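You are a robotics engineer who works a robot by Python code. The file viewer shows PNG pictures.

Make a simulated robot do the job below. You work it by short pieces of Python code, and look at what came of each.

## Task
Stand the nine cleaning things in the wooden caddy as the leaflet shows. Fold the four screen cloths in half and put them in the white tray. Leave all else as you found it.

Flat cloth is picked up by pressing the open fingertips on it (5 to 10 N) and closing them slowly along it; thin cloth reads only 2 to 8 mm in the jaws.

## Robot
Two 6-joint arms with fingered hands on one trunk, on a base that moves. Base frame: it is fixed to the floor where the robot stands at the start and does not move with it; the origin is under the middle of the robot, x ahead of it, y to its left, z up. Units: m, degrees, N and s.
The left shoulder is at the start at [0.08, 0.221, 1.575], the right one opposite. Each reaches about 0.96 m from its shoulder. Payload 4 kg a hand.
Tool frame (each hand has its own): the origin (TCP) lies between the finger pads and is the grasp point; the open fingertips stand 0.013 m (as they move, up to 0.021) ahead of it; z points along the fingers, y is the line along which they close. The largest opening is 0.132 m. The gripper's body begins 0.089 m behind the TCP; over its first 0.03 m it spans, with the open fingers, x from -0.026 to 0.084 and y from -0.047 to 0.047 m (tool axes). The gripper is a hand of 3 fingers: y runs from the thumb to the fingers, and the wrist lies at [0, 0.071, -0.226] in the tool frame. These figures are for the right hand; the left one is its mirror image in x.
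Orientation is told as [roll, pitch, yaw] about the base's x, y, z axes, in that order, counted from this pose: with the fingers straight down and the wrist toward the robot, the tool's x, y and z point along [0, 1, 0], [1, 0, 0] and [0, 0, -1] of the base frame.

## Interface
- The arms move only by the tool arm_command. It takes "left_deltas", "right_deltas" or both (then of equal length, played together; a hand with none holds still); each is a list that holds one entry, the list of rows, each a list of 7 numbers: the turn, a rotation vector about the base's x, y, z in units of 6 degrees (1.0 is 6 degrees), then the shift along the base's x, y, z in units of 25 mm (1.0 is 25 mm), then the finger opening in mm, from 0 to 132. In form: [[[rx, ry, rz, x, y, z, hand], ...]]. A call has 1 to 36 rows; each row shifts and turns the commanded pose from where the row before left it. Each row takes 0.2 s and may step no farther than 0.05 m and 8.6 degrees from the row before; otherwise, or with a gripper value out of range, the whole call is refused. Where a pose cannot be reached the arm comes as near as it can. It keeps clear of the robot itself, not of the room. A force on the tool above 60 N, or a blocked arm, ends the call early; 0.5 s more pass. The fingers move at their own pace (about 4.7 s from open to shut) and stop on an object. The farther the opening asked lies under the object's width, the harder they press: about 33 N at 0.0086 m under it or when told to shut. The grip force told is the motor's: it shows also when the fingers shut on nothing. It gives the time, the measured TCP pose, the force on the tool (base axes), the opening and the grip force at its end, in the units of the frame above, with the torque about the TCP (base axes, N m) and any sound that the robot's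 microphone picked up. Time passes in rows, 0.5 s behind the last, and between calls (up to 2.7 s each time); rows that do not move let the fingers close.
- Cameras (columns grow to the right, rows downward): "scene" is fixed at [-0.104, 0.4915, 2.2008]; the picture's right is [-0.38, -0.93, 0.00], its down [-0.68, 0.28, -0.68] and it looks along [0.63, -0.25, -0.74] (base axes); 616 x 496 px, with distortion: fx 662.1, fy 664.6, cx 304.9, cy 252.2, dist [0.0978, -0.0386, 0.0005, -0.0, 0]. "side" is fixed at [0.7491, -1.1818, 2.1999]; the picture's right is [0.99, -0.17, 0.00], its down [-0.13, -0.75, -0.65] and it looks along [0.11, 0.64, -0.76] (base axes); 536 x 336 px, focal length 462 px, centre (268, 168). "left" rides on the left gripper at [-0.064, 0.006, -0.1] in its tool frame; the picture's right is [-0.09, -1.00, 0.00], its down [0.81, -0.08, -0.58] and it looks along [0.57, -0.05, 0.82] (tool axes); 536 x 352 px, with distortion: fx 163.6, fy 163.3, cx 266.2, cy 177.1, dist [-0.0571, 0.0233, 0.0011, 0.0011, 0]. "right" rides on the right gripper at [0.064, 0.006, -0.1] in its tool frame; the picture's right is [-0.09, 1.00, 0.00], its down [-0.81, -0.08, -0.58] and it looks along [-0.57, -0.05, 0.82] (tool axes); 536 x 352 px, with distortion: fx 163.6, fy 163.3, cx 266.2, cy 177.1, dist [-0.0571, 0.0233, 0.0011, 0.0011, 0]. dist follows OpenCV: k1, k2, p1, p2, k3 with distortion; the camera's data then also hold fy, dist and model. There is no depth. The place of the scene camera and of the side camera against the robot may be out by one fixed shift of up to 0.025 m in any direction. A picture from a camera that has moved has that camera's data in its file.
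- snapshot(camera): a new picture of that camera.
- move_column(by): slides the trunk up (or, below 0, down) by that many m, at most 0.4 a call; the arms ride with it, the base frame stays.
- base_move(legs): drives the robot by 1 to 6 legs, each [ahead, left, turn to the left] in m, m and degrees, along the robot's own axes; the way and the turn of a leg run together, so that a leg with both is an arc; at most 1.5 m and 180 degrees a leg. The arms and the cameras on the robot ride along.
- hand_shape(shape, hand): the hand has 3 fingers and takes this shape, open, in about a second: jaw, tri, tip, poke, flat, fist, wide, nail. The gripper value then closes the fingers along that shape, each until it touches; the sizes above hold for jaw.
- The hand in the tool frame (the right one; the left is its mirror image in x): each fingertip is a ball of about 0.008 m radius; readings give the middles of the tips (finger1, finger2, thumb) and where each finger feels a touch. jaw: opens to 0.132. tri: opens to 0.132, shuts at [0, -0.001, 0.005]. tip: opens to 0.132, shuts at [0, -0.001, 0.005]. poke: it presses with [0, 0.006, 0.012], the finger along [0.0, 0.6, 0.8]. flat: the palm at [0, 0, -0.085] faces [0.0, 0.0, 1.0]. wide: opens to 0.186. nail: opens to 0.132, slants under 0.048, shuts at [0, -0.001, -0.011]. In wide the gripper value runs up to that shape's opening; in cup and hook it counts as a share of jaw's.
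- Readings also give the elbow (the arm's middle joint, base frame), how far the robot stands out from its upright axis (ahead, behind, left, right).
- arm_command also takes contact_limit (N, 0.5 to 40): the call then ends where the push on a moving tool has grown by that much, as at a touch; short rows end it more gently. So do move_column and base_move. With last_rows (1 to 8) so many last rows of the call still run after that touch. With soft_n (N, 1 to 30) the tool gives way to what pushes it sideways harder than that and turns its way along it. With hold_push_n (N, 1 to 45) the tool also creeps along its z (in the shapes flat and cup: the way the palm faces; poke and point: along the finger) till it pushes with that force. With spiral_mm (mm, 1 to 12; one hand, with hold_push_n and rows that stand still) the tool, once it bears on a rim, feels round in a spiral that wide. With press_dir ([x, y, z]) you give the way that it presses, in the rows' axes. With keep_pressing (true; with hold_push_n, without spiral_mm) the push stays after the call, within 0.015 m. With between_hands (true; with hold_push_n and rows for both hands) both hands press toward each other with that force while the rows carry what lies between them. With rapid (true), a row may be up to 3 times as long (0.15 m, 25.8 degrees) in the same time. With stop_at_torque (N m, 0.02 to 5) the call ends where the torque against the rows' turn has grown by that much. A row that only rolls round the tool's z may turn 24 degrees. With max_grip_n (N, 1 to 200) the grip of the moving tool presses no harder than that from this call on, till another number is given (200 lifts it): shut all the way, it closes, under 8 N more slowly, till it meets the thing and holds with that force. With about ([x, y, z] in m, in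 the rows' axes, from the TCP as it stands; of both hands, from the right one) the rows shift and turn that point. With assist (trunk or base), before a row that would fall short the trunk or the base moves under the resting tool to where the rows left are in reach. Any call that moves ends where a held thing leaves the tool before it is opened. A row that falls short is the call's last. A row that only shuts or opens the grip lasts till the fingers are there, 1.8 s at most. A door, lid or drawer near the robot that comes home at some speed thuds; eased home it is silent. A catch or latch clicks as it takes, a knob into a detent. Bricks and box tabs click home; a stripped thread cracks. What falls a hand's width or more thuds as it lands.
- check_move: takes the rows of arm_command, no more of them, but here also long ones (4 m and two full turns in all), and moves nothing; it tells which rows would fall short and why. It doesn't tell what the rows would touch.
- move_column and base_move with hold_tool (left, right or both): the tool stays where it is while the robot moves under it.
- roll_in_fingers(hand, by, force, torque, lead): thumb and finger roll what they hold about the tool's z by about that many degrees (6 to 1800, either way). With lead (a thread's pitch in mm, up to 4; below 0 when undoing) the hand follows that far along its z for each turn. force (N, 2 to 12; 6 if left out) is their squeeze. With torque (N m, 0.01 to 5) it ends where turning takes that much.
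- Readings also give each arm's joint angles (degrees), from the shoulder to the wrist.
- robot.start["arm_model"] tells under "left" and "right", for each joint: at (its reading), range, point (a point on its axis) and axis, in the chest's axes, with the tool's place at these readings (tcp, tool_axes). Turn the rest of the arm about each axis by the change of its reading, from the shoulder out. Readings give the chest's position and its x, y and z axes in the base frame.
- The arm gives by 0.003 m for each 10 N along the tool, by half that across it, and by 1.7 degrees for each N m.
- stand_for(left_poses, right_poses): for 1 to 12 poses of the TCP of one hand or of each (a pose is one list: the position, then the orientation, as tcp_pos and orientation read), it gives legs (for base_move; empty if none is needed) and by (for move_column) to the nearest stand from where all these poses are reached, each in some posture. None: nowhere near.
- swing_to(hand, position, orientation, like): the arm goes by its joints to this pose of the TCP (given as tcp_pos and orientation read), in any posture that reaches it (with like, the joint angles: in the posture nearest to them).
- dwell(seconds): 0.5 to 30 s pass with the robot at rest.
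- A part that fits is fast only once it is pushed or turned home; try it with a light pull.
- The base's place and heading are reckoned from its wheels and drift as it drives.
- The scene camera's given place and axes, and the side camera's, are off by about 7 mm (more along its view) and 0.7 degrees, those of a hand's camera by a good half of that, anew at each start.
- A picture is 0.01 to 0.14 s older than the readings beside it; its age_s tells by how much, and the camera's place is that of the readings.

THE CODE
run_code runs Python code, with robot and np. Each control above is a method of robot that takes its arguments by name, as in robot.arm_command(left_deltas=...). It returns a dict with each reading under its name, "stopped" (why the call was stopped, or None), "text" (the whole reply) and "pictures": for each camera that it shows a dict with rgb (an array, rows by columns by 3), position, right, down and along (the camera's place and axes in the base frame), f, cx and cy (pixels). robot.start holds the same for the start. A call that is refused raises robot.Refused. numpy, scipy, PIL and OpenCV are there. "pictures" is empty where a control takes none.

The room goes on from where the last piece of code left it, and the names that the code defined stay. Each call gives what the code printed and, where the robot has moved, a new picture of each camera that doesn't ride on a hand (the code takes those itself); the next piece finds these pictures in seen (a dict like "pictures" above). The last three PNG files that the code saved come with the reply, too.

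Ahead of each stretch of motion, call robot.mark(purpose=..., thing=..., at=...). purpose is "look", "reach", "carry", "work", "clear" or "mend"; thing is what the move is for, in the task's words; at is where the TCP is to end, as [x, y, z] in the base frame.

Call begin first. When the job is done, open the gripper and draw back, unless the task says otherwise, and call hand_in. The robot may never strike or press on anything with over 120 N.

Request:
begin()

```text
The code runs in /workdir/runs/start0.
time_s: 0.0
left_tcp_pos: [0.5672, 0.2901, 0.9127]
left_orientation: [0.0, 0.1, 0.0]
left_contact_force: [0.0, 0.0, 0.0]
left_torque: [0.0, 0.0, 0.0]
left_finger_gap: 0.132
left_gripper_force: 0.2
left_shape: jaw
left_fingertips: [[-0.0123, 0.0741, 0.0055], [0.0118, 0.0739, 0.0045], [-0.0002, -0.0748, 0.0041]]
left_joint angles: [7.1, 35.9, 0.0, 34.1, -4.8, -109.6, -7.0]
left_elbow: [0.329, 0.252, 1.293]
right_tcp_pos: [0.5459, -0.1713, 0.9131]
right_orientation: [0.0, 0.1, 0.0]
right_contact_force: [0.0, 0.0, 0.0]
right_torque: [0.0, 0.0, 0.0]
right_finger_gap: 0.132
right_gripper_force: 0.1
right_shape: jaw
right_fingertips: [[0.0123, 0.0736, 0.0049], [-0.0125, 0.0747, 0.0047], [0.0004, -0.0753, 0.0039]]
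right_joint angles: [-5.3, 28.9, 0.0, 46.2, 3.7, -114.9, 5.6]
right_elbow: [0.294, -0.201, 1.265]
trunk travel left (down, up): [-0.827, 0.013]
robot x, y, heading: [0.0008, -0.0019, 0.1]
stands out: [0.7, 0.29, 0.33, 0.3]
chest position: [0.0052, 0.0005, 1.5748]
chest axes: [[1.0, 0.0, -0.0033], [0.0, 1.0, -0.0003], [0.0033, 0.0003, 1.0]]
at 0 s; pictures: scene, side
```

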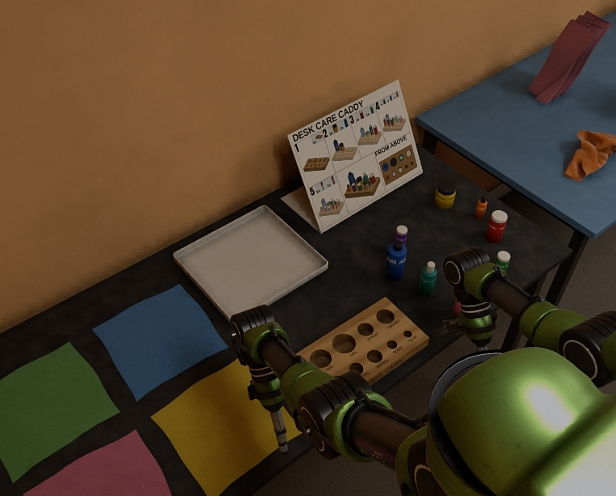

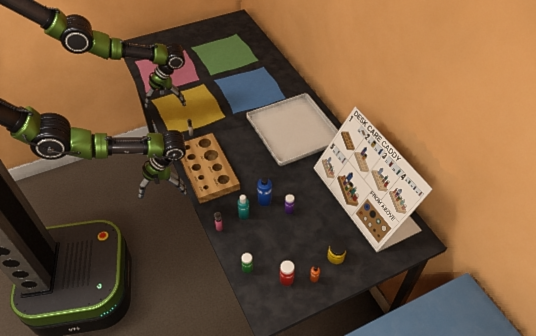

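```python
import numpy as np, cv2, json
from PIL import Image
print(robot.start.keys())
for k,v in robot.start.items():
    if k not in('pictures','text'): print(k, v)
P={}
for c in ['scene','side','left','right']:
    r=robot.snapshot(camera=c)
    P[c]=r['pictures'][c]
    print(c,{k:v for k,v in P[c].items() if k!='rgb'})
def save(name,img,box=None,s=1):
    im=Image.fromarray(img)
    if box: im=im.crop(box)
    im=im.resize((int(im.width*s),int(im.height*s)),Image.LANCZOS)
    im.save(name)
save('a.png',P['scene']['rgb'],(270,60,440,240),6)
save('b.png',P['left']['rgb'],None,2)
save('c.png',P['right']['rgb'],None,2)
```

```text
dict_keys(['stopped', 'text', 'time_s', 'left_tcp_pos', 'left_orientation', 'left_contact_force', 'left_torque', 'left_finger_gap', 'left_gripper_force', 'left_shape', 'left_fingertips', 'left_joint angles', 'left_elbow', 'right_tcp_pos', 'right_orientation', 'right_contact_force', 'right_torque', 'right_finger_gap', 'right_gripper_force', 'right_shape', 'right_fingertips', 'right_joint angles', 'right_elbow', 'trunk travel left (down, up)', 'robot x, y, heading', 'stands out', 'chest position', 'chest axes', 'pictures', 'arm_model'])
stopped None
time_s 0.0
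left_tcp_pos [0.5672, 0.2901, 0.9127]
left_orientation [0.0, 0.1, 0.0]
left_contact_force [0.0, 0.0, 0.0]
left_torque [0.0, 0.0, 0.0]
left_finger_gap 0.132
left_gripper_force 0.2
left_shape jaw
left_fingertips [[-0.0123, 0.0741, 0.0055], [0.0118, 0.0739, 0.0045], [-0.0002, -0.0748, 0.0041]]
left_joint angles [7.1, 35.9, 0.0, 34.1, -4.8, -109.6, -7.0]
left_elbow [0.329, 0.252, 1.293]
right_tcp_pos [0.5459, -0.1713, 0.9131]
right_orientation [0.0, 0.1, 0.0]
right_contact_force [0.0, 0.0, 0.0]
right_torque [0.0, 0.0, 0.0]
right_finger_gap 0.132
right_gripper_force 0.1
right_shape jaw
right_fingertips [[0.0123, 0.0736, 0.0049], [-0.0125, 0.0747, 0.0047], [0.0004, -0.0753, 0.0039]]
right_joint angles [-5.3, 28.9, 0.0, 46.2, 3.7, -114.9, 5.6]
right_elbow [0.294, -0.201, 1.265]
trunk travel left (down, up) [-0.827, 0.013]
robot x, y, heading [0.0008, -0.0019, 0.1]
stands out [0.7, 0.29, 0.33, 0.3]
chest position [0.0052, 0.0005, 1.5748]
chest axes [[1.0, 0.0, -0.0033], [0.0, 1.0, -0.0003], [0.0033, 0.0003, 1.0]]
arm_model {'left': {'at': [7.09, 35.88, 0.0, 34.08, -4.81, -109.58, -7.04], 'range': [[-107.0, 107.0], [-66.0, 124.0], [0.0, 0.0], [2.0, 147.0], [-164.0, 164.0], [-115.0, 115.0], [-172.0, 172.0]], 'point': [[0.0745, 0.2203, 0.1041], [0.0748, 0.2203, 0.0005], [0.1406, 0.2285, -0.0905], [0.3244, 0.2513, -0.2803], [0.4137, 0.2624, -0.3532], [0.6308, 0.2894, -0.4322], [0.5861, 0.2894, -0.486]], 'axis': [[-0.0033, -0.0003, 1.0], [0.1234, -0.9924, 0.0001], [0.0, 0.0, 0.0], [0.1234, -0.9924, 0.0001], [-0.9334, -0.116, 0.3396], [0.0947, -0.9924, -0.0788], [0.6389, -0.0002, 0.7693]], 'slides': [False, False, False, False, False, False, False], 'tcp': [0.5612, 0.2895, -0.6581], 'tool_axes': [[-0.0004, 1.0, 0.0006], [1.0, 0.0004, 0.005], [0.005, 0.0006, -1.0]]}, 'right': {'at': [-5.26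, 28.95, 0.0, 46.17, 3.73, -114.87, 5.59], 'range': [[-107.0, 107.0], [-66.0, 124.0], [0.0, 0.0], [2.0, 147.0], [-164.0, 164.0], [-115.0, 115.0], [-172.0, 172.0]], 'point': [[0.0745, -0.2214, 0.1039], [0.0748, -0.2213, 0.0003], [0.1294, -0.2163, -0.0979], [0.2897, -0.2015, -0.3087], [0.3855, -0.1927, -0.3732], [0.6095, -0.1721, -0.4322], [0.5648, -0.172, -0.486]], 'axis': [[0.0033, 0.0003, -1.0], [0.0917, -0.9958, 0.0], [0.0, 0.0, 0.0], [0.0917, -0.9958, 0.0], [0.9632, 0.0887, -0.2537], [0.0751, -0.9952, -0.063], [-0.6392, 0.0005, -0.7691]], 'slides': [False, False, False, False, False, False, False], 'tcp': [0.5399, -0.1719, -0.6582], 'tool_axes': [[-0.0001, 1.0, 0.0007], [1.0, 0.0001, 0.0047], [0.0047, 0.0007, -1.0]]}}
scene {'position': array([-0.104 ,  0.4915,  2.2008]), 'right': array([-0.3759, -0.9266,  0.    ]), 'down': array([-0.6834,  0.2773, -0.6753]), 'along': array([ 0.6258, -0.2539, -0.7375]), 'f': 662.1, 'cx': 304.9, 'cy': 252.2, 'fy': 664.6, 'dist': array([ 0.0978, -0.0386,  0.0005, -0.    ,  0.    ]), 'model': 'radial', 'age_s': 0.06}
side {'position': array([ 0.7491, -1.1818,  2.1999]), 'right': array([ 0.9861, -0.1661,  0.    ]), 'down': array([-0.1267, -0.7524, -0.6464]), 'along': array([ 0.1073,  0.6374, -0.763 ]), 'f': 461.6, 'cx': 268.0, 'cy': 168.0, 'age_s': 0.091}
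left {'position': array([0.5744, 0.2246, 1.013 ]), 'right': array([-9.958e-01, -9.210e-02,  5.000e-04]), 'down': array([-0.0751,  0.8149,  0.5749]), 'along': array([-0.0534,  0.5724, -0.8182]), 'f': 163.6, 'cx': 266.2, 'cy': 177.1, 'fy': 163.3, 'dist': array([-0.0571,  0.0233,  0.0011,  0.0011,  0.    ]), 'model': 'radial', 'age_s': 0.024}
right {'position': array([ 0.5525, -0.1054,  1.0133]), 'right': array([ 0.9956, -0.0938, -0.001 ]), 'down': array([-0.0761, -0.8144,  0.5753]), 'along': array([-0.0547, -0.5727, -0.8179]), 'f': 163.6, 'cx': 266.2, 'cy': 177.1, 'fy': 163.3, 'dist': array([-0.0571,  0.0233,  0.0011,  0.0011,  0.    ]), 'model': 'radial', 'age_s': 0.056}
at 0 s; pictures: a.png, b.png, c.png
```

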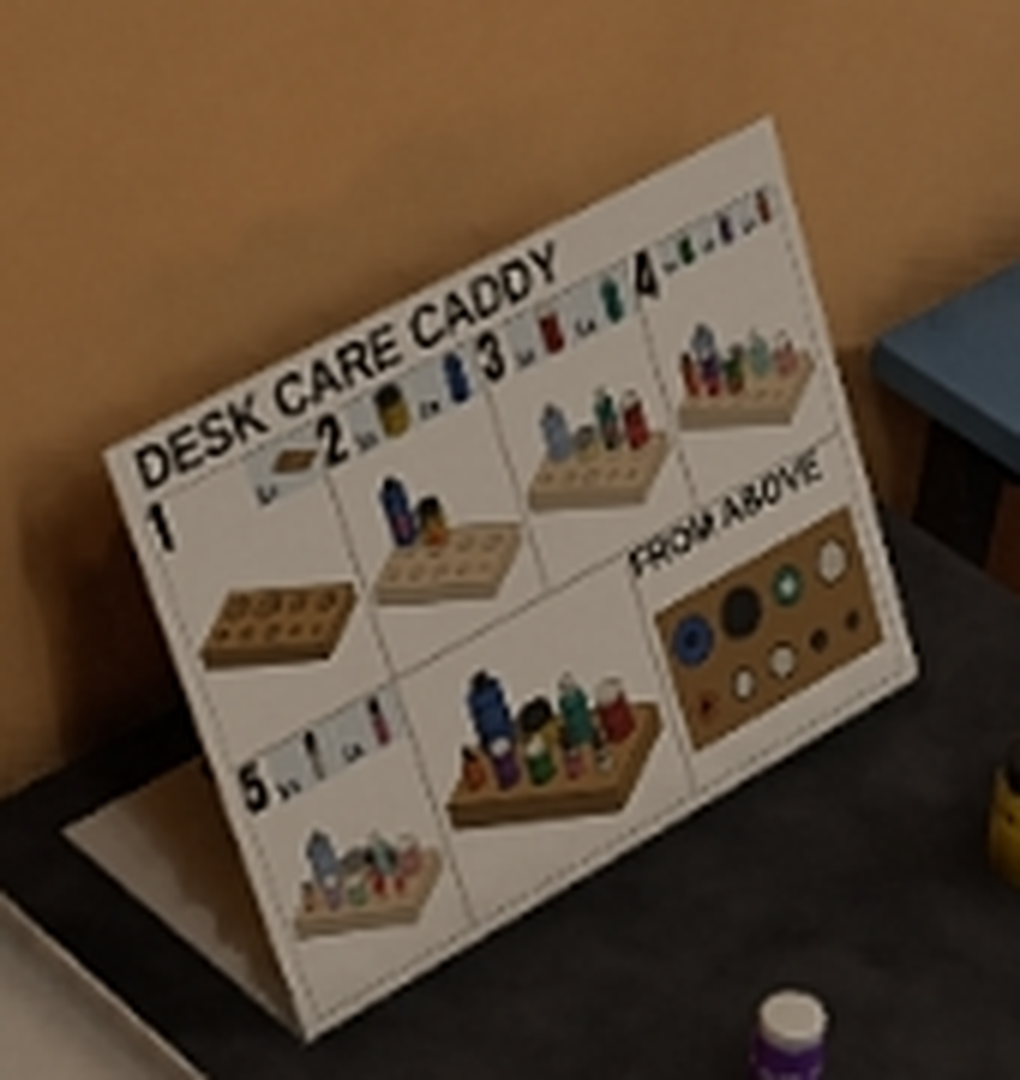

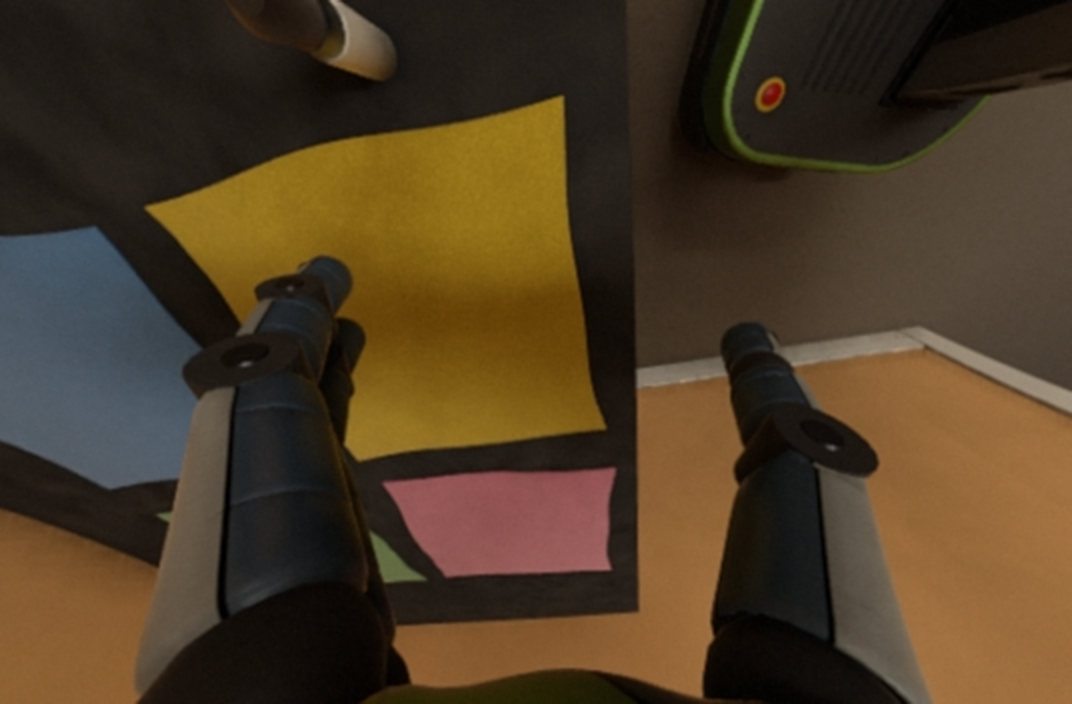

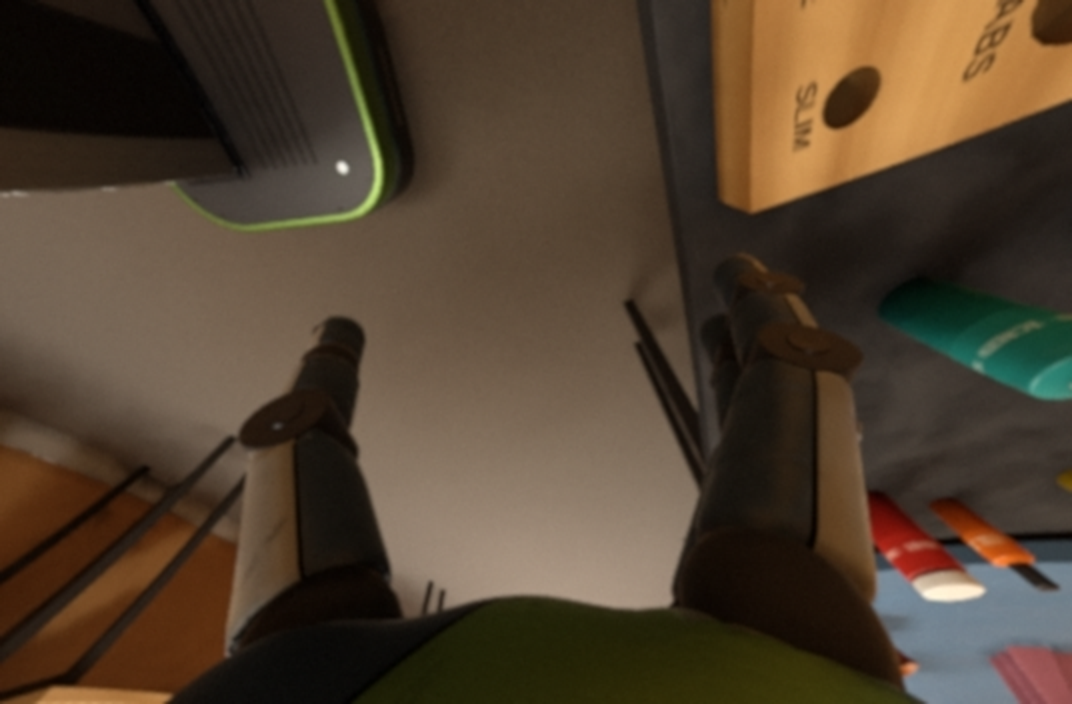

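```python
def avg(cam,n=8):
    ims=[];
    for i in range(n):
        p=robot.snapshot(camera=cam)['pictures'][cam]; ims.append(p['rgb'].astype(float))
    p=dict(p); p['rgb']=np.clip(np.mean(ims,0),0,255).astype(np.uint8); p['f32']=np.mean(ims,0); return p
S0=avg('scene',12); D0=avg('side',12)
def gam(img,g=0.7): return (255*(img/255.)**g).astype(np.uint8)
save('a.png',gam(S0['f32']),(260,170,540,470),4)
save('b.png',gam(D0['f32']),(160,100,380,310),5)
save('c.png',gam(D0['f32'],0.9),(300,95,445,260),7)
```

```text
at 0 s; pictures: a.png, b.png, c.png
```

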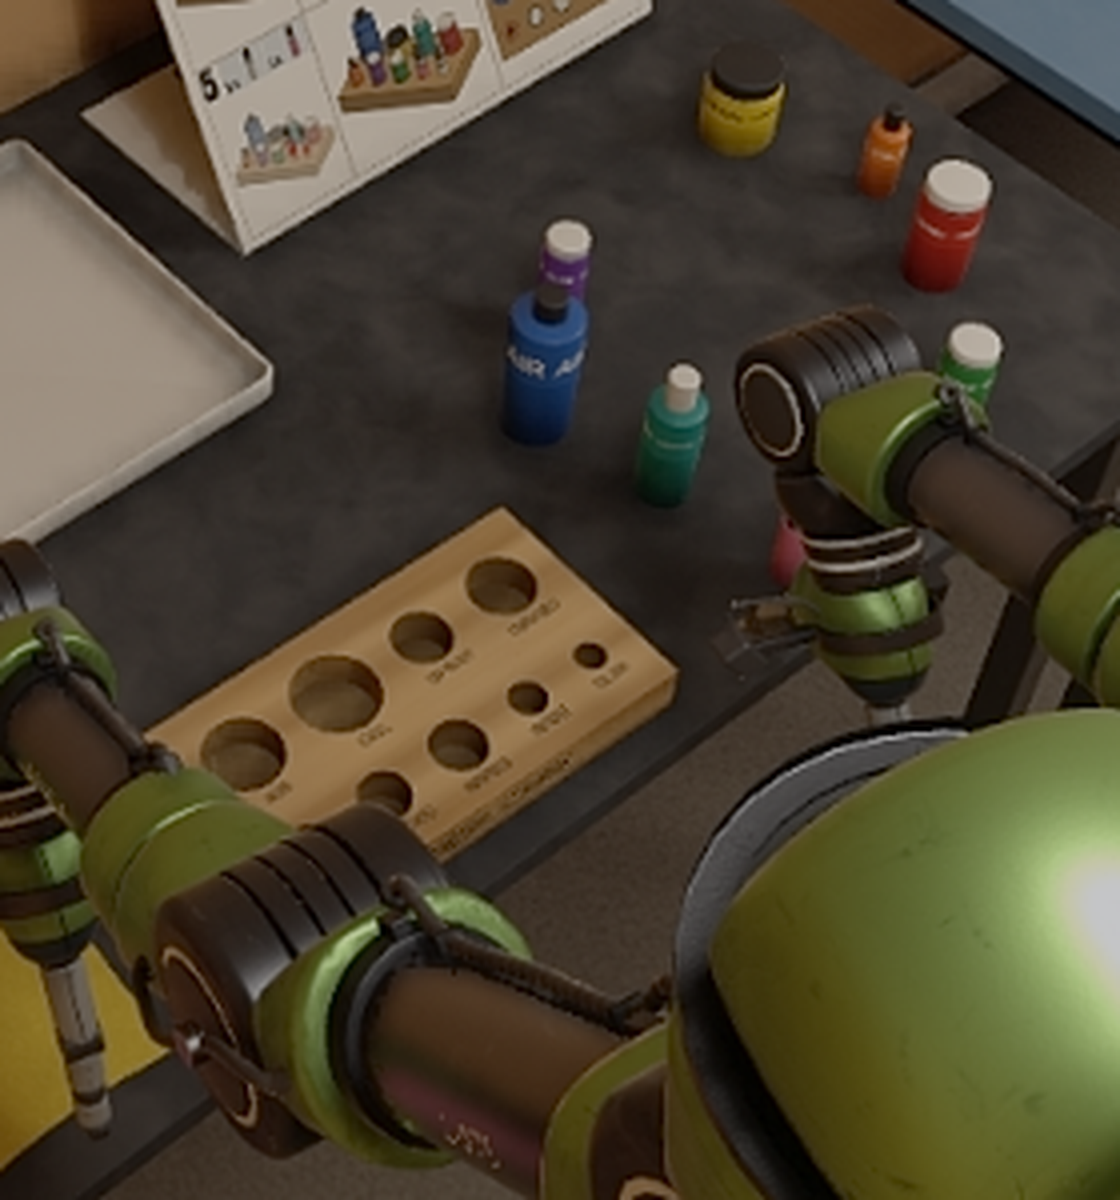

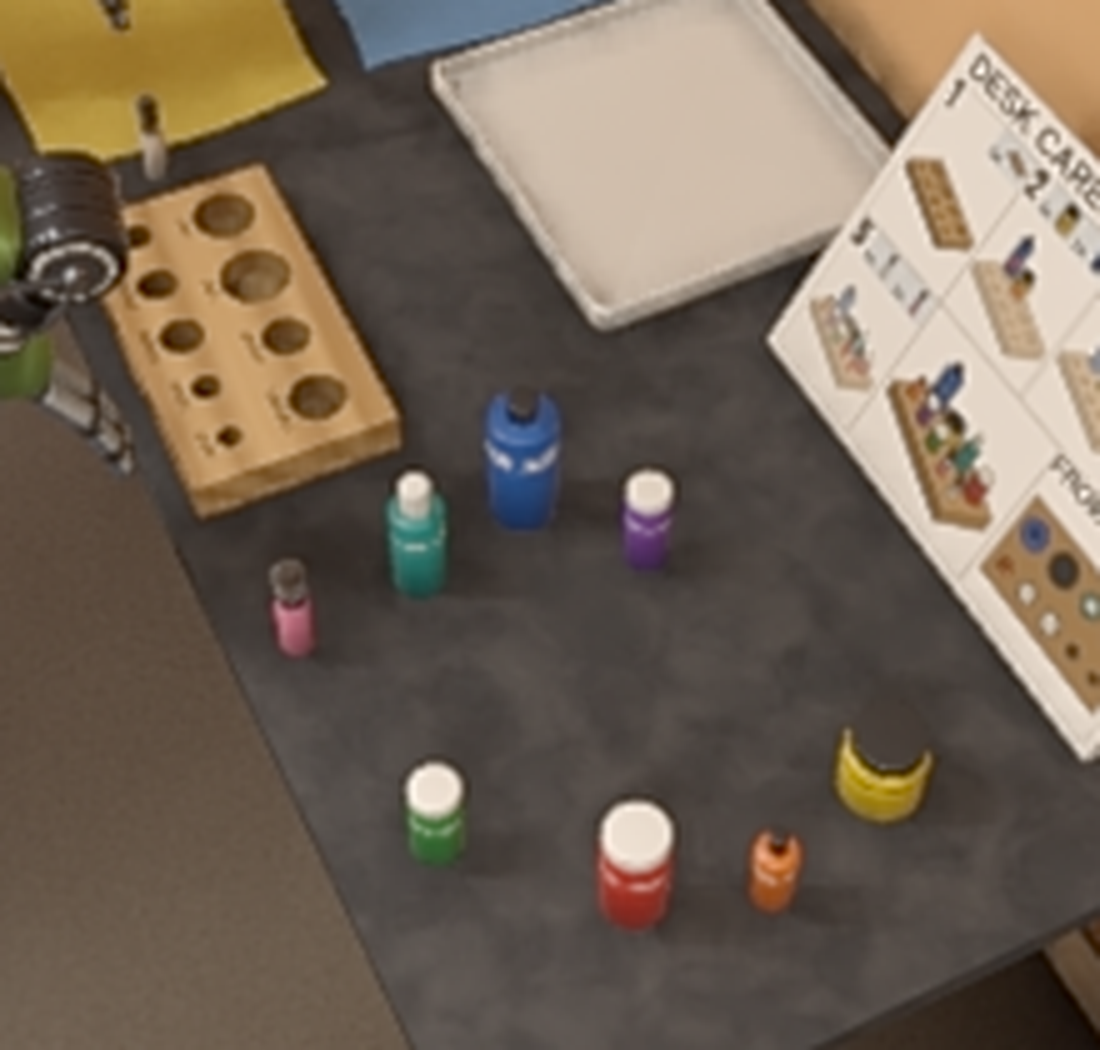

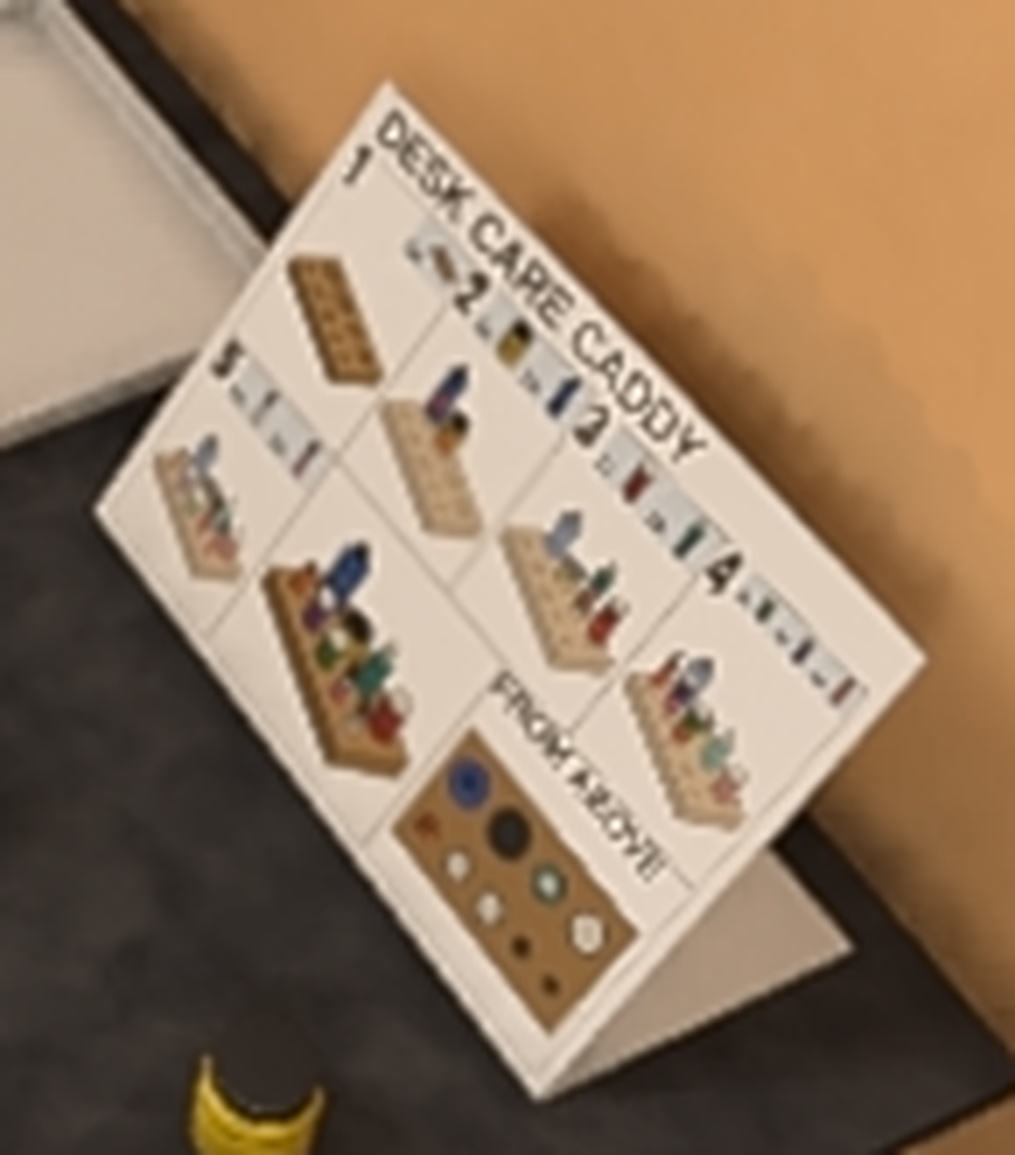

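```python
from PIL import ImageDraw
def K(p): return np.array([[p['f'],0,p['cx']],[0,p.get('fy',p['f']),p['cy']],[0,0,1.]])
def Dst(p): return np.array(p.get('dist',np.zeros(5)),float)
def Rc(p):
    M=np.array([p['right'],p['down'],p['along']],float); u,s,vt=np.linalg.svd(M); return u@vt
def ray(p,uv):
    x=cv2.undistortPointsIter(np.array([[uv]],float),K(p),Dst(p),None,None,(cv2.TERM_CRITERIA_COUNT|cv2.TERM_CRITERIA_EPS,100,1e-10))[0,0]
    d=Rc(p).T@np.array([x[0],x[1],1.]); return np.array(p['position'],float),d/np.linalg.norm(d)
def proj(p,X):
    X=np.atleast_2d(np.array(X,float)); Xc=(X-p['position'])@Rc(p).T
    uv,_=cv2.projectPoints(Xc,np.zeros(3),np.zeros(3),K(p),Dst(p)); return uv[:,0,:]
def onz(p,uv,z):
    o,d=ray(p,uv); return o+d*(z-o[2])/d[2]
def tri(obs):
    A=np.zeros((3,3));b=np.zeros(3);rs=[]
    for p,uv in obs:
        o,d=ray(p,uv);M=np.eye(3)-np.outer(d,d);A+=M;b+=M@o;rs.append((o,M))
    X=np.linalg.solve(A,b); return X,[round(float(np.linalg.norm(M@(X-o))),4) for o,M in rs]
def zoom(name,p,box,s,g=0.75,pts=None,step=10,lines=None):
    img=p['f32'] if 'f32' in p else p['rgb']
    im=Image.fromarray(gam(img,g)).crop(box); im=im.resize((im.width*s,im.height*s),Image.BICUBIC)
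    d=ImageDraw.Draw(im)
    tx=lambda u,v:((u-box[0]+.5)*s,(v-box[1]+.5)*s)
    if step:
      for u in range((box[0]//step+1)*step,box[2],step):
        x,_=tx(u,0); d.line([(x,0),(x,6)],fill='cyan'); d.text((x-8,7),str(u),fill='cyan')
        for v in range((box[1]//step+1)*step,box[3],step):
            x,y=tx(u,v); d.point([(x,y),(x+1,y),(x,y+1),(x-1,y),(x,y-1)],fill='cyan')
      for v in range((box[1]//step+1)*step,box[3],step):
        _,y=tx(0,v); d.line([(0,y),(6,y)],fill='cyan'); d.text((8,y-5),str(v),fill='cyan')
    if pts is not None:
        for u,v in pts:
            x,y=tx(u,v); d.ellipse([x-2,y-2,x+2,y+2],outline='red')
    if lines is not None:
        for L in lines:
            d.line([tx(u,v) for u,v in L],fill='red',width=1)
    im.save(name)
L0=avg('left',8); R0=avg('right',8)
zoom('a.png',S0,(290,285,440,400),8)
zoom('b.png',D0,(170,110,250,210),11)
zoom('c.png',S0,(280,70,430,240),7,g=0.8,step=0)
```

```text
at 0 s; pictures: a.png, b.png, c.png
```

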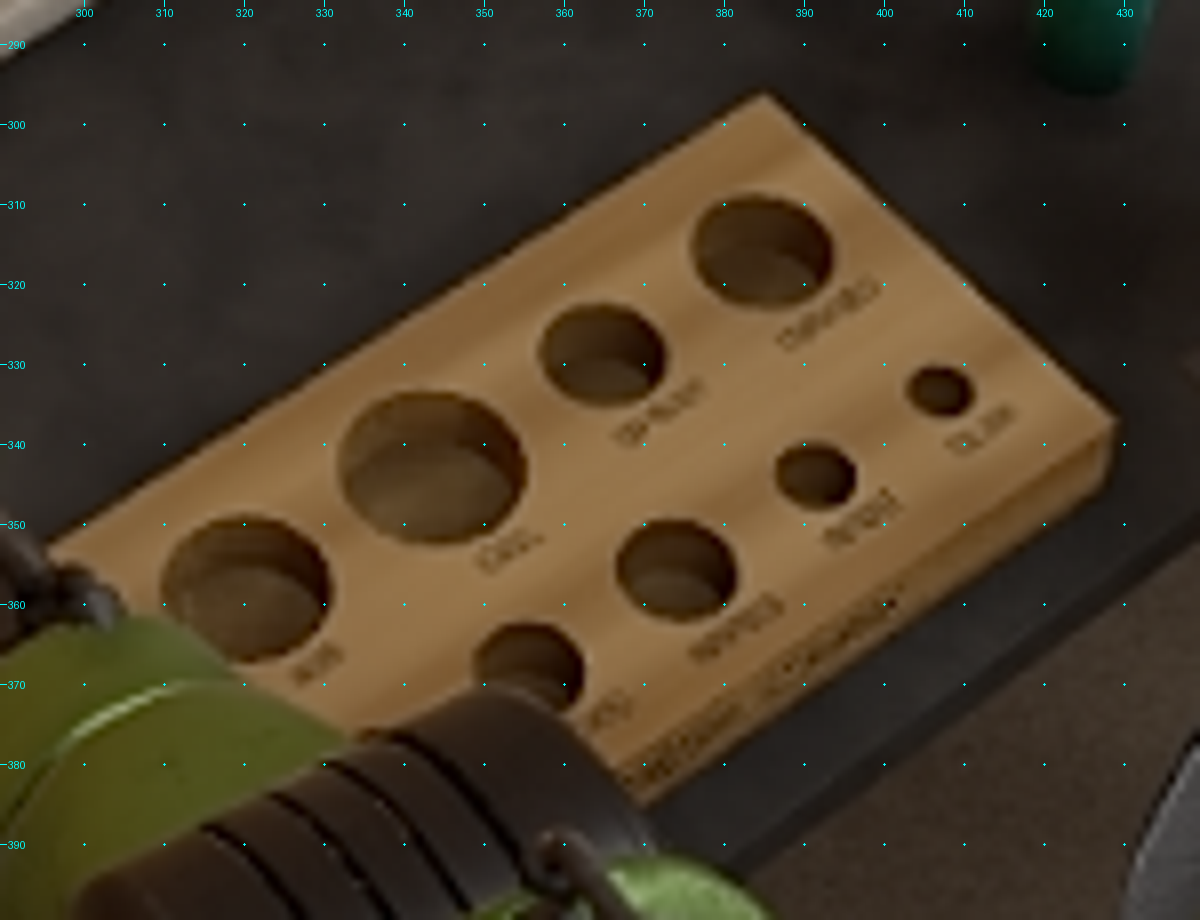

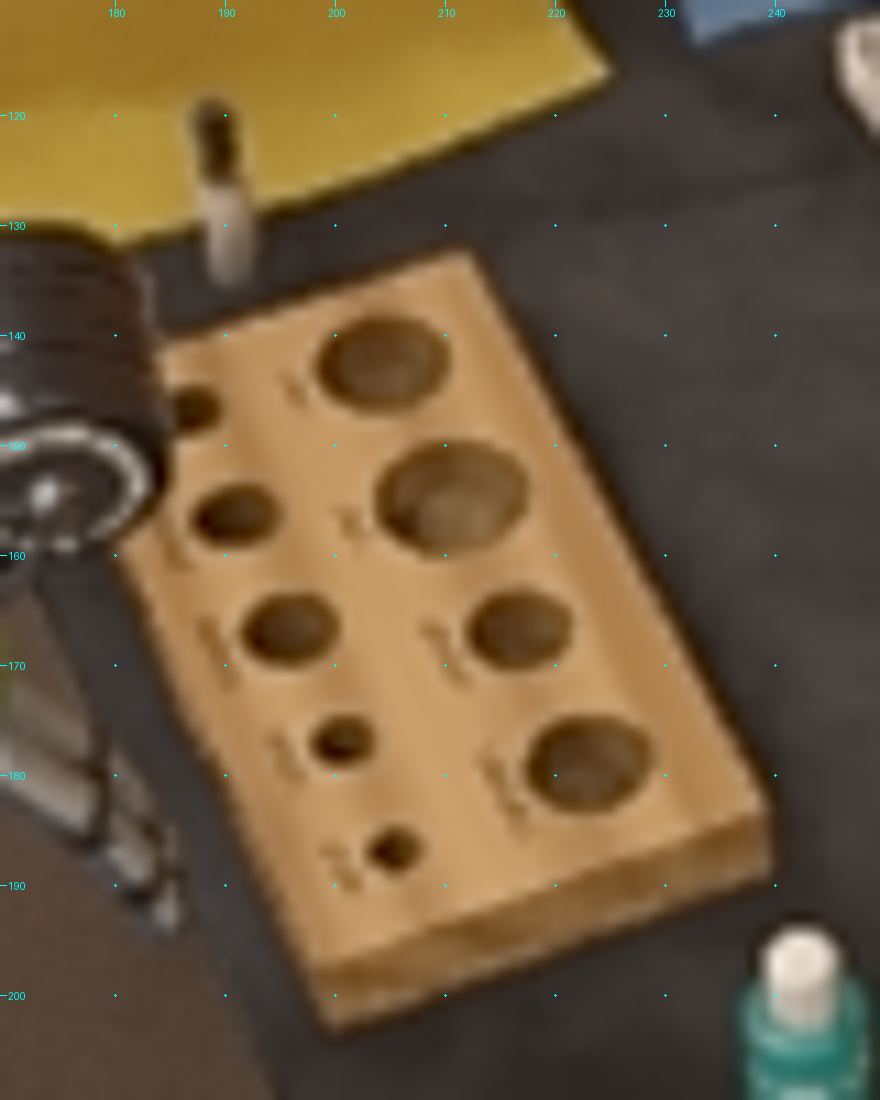

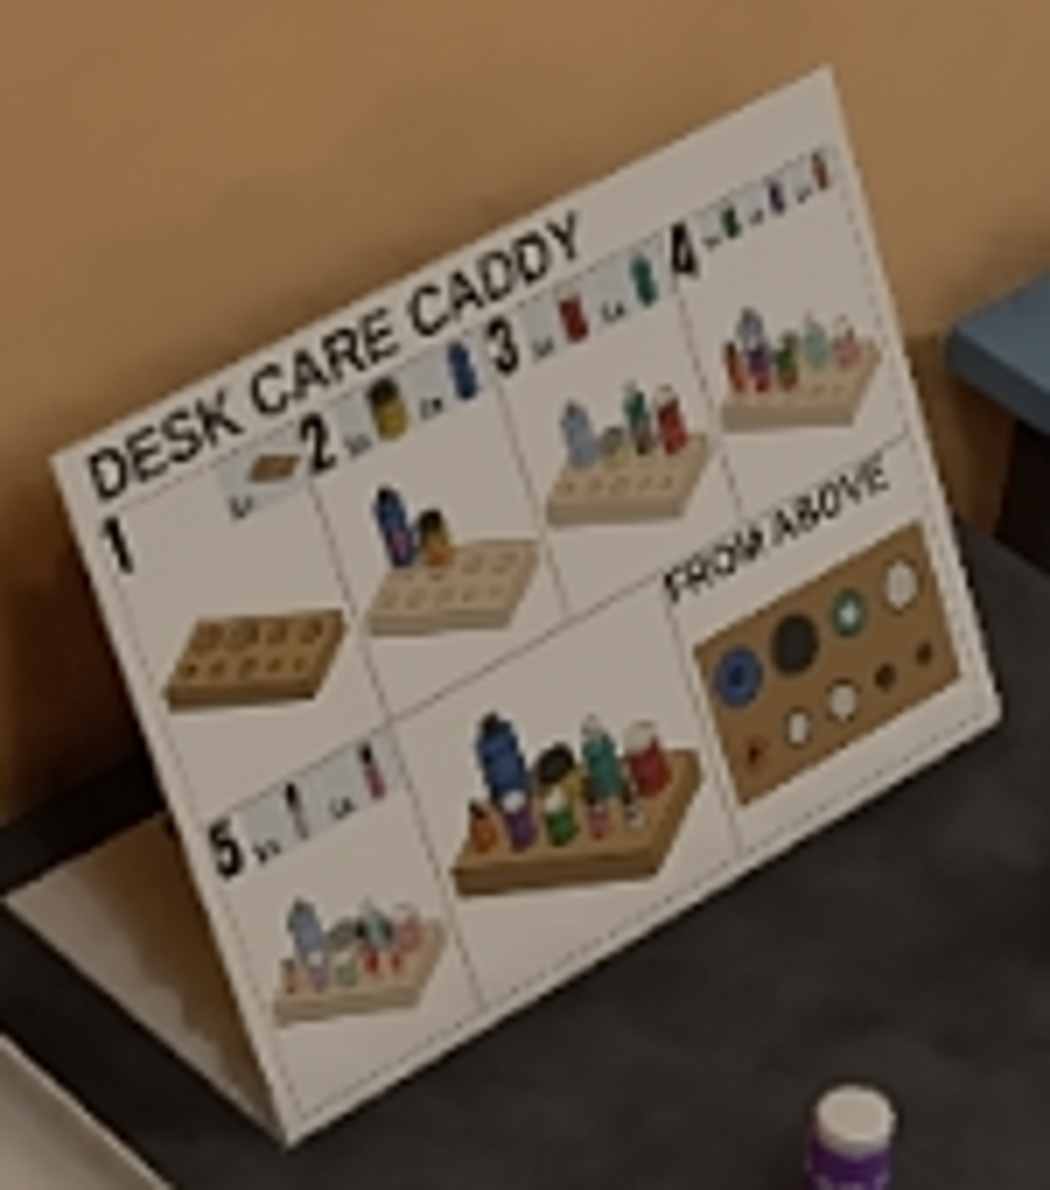

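```python
zoom('a.png',S0,(375,170,525,325),8)
zoom('b.png',D0,(205,170,355,295),8)
zoom('c.png',R0,(300,0,536,352),3,step=20)
```

```text
at 0 s; pictures: a.png, b.png, c.png
```

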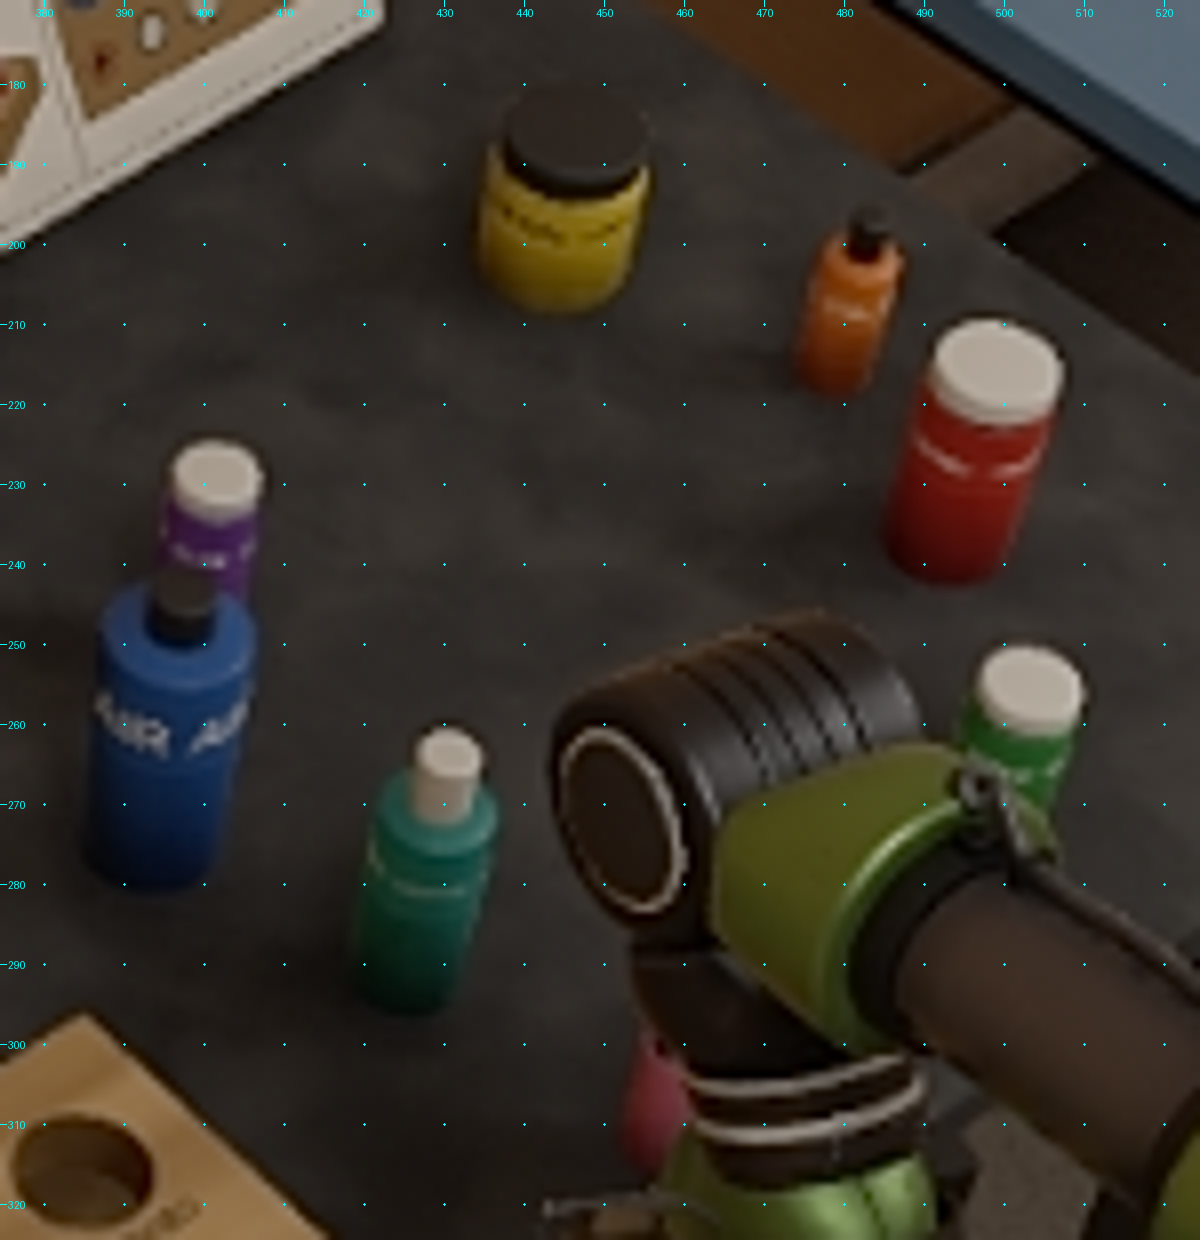

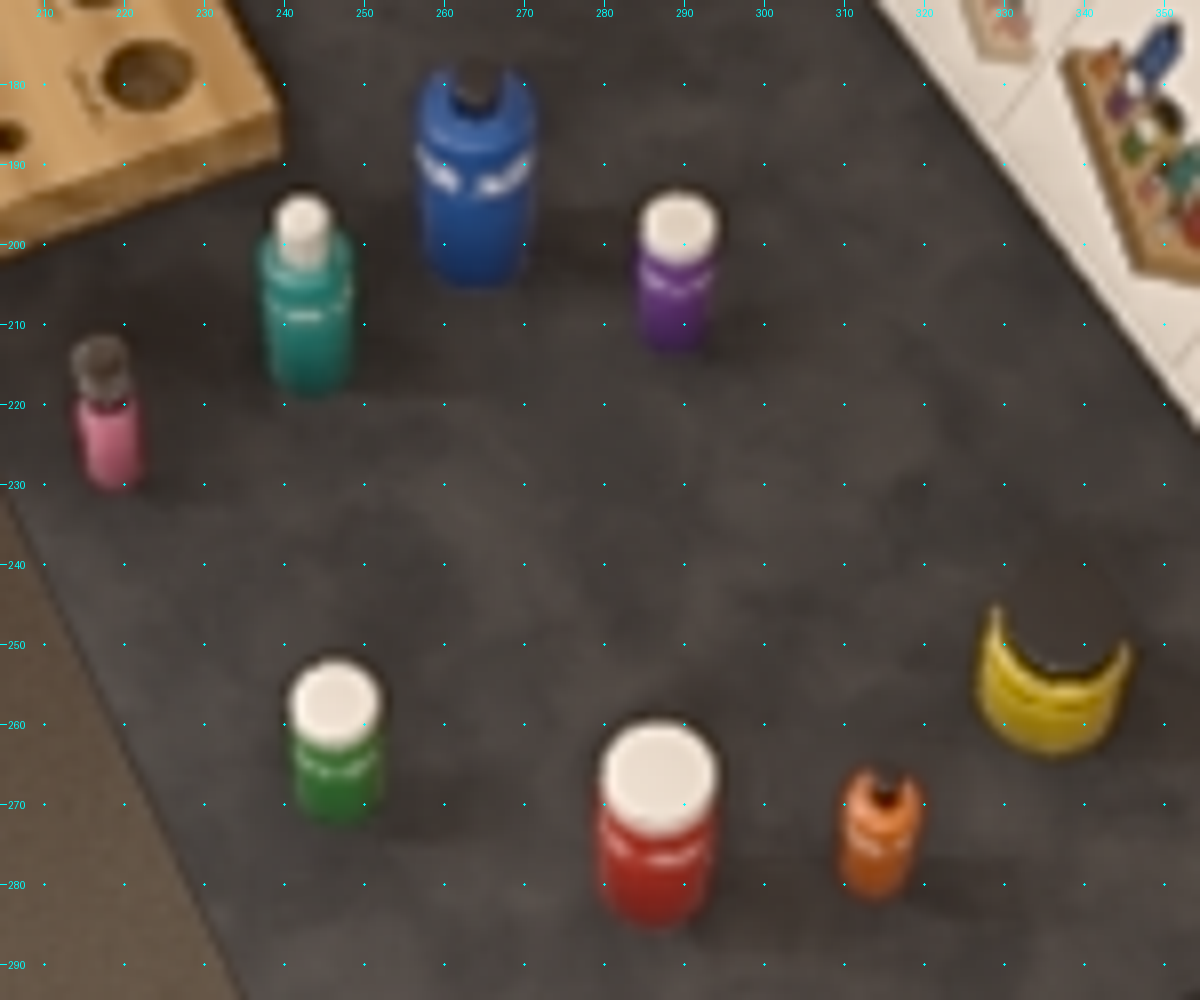

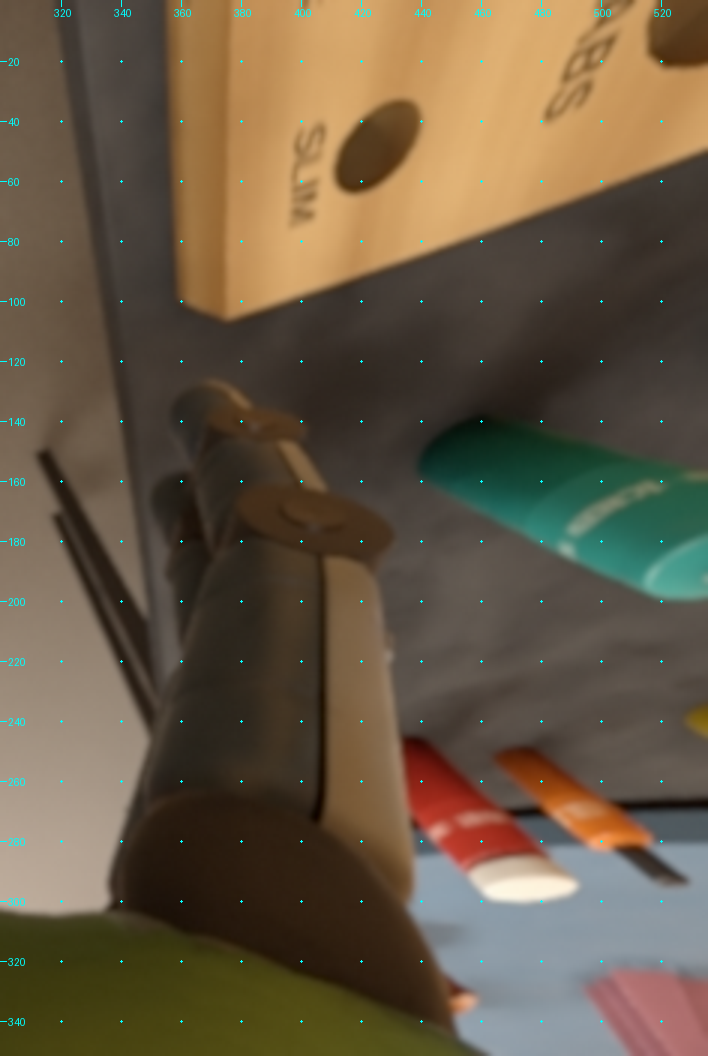

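```python
zoom('a.png',S0,(0,190,340,496),4,step=20)
zoom('b.png',D0,(115,0,350,175),5,step=10)
zoom('c.png',L0,(0,0,340,330),4,step=20)
```

```text
at 0 s; pictures: a.png, b.png, c.png
```

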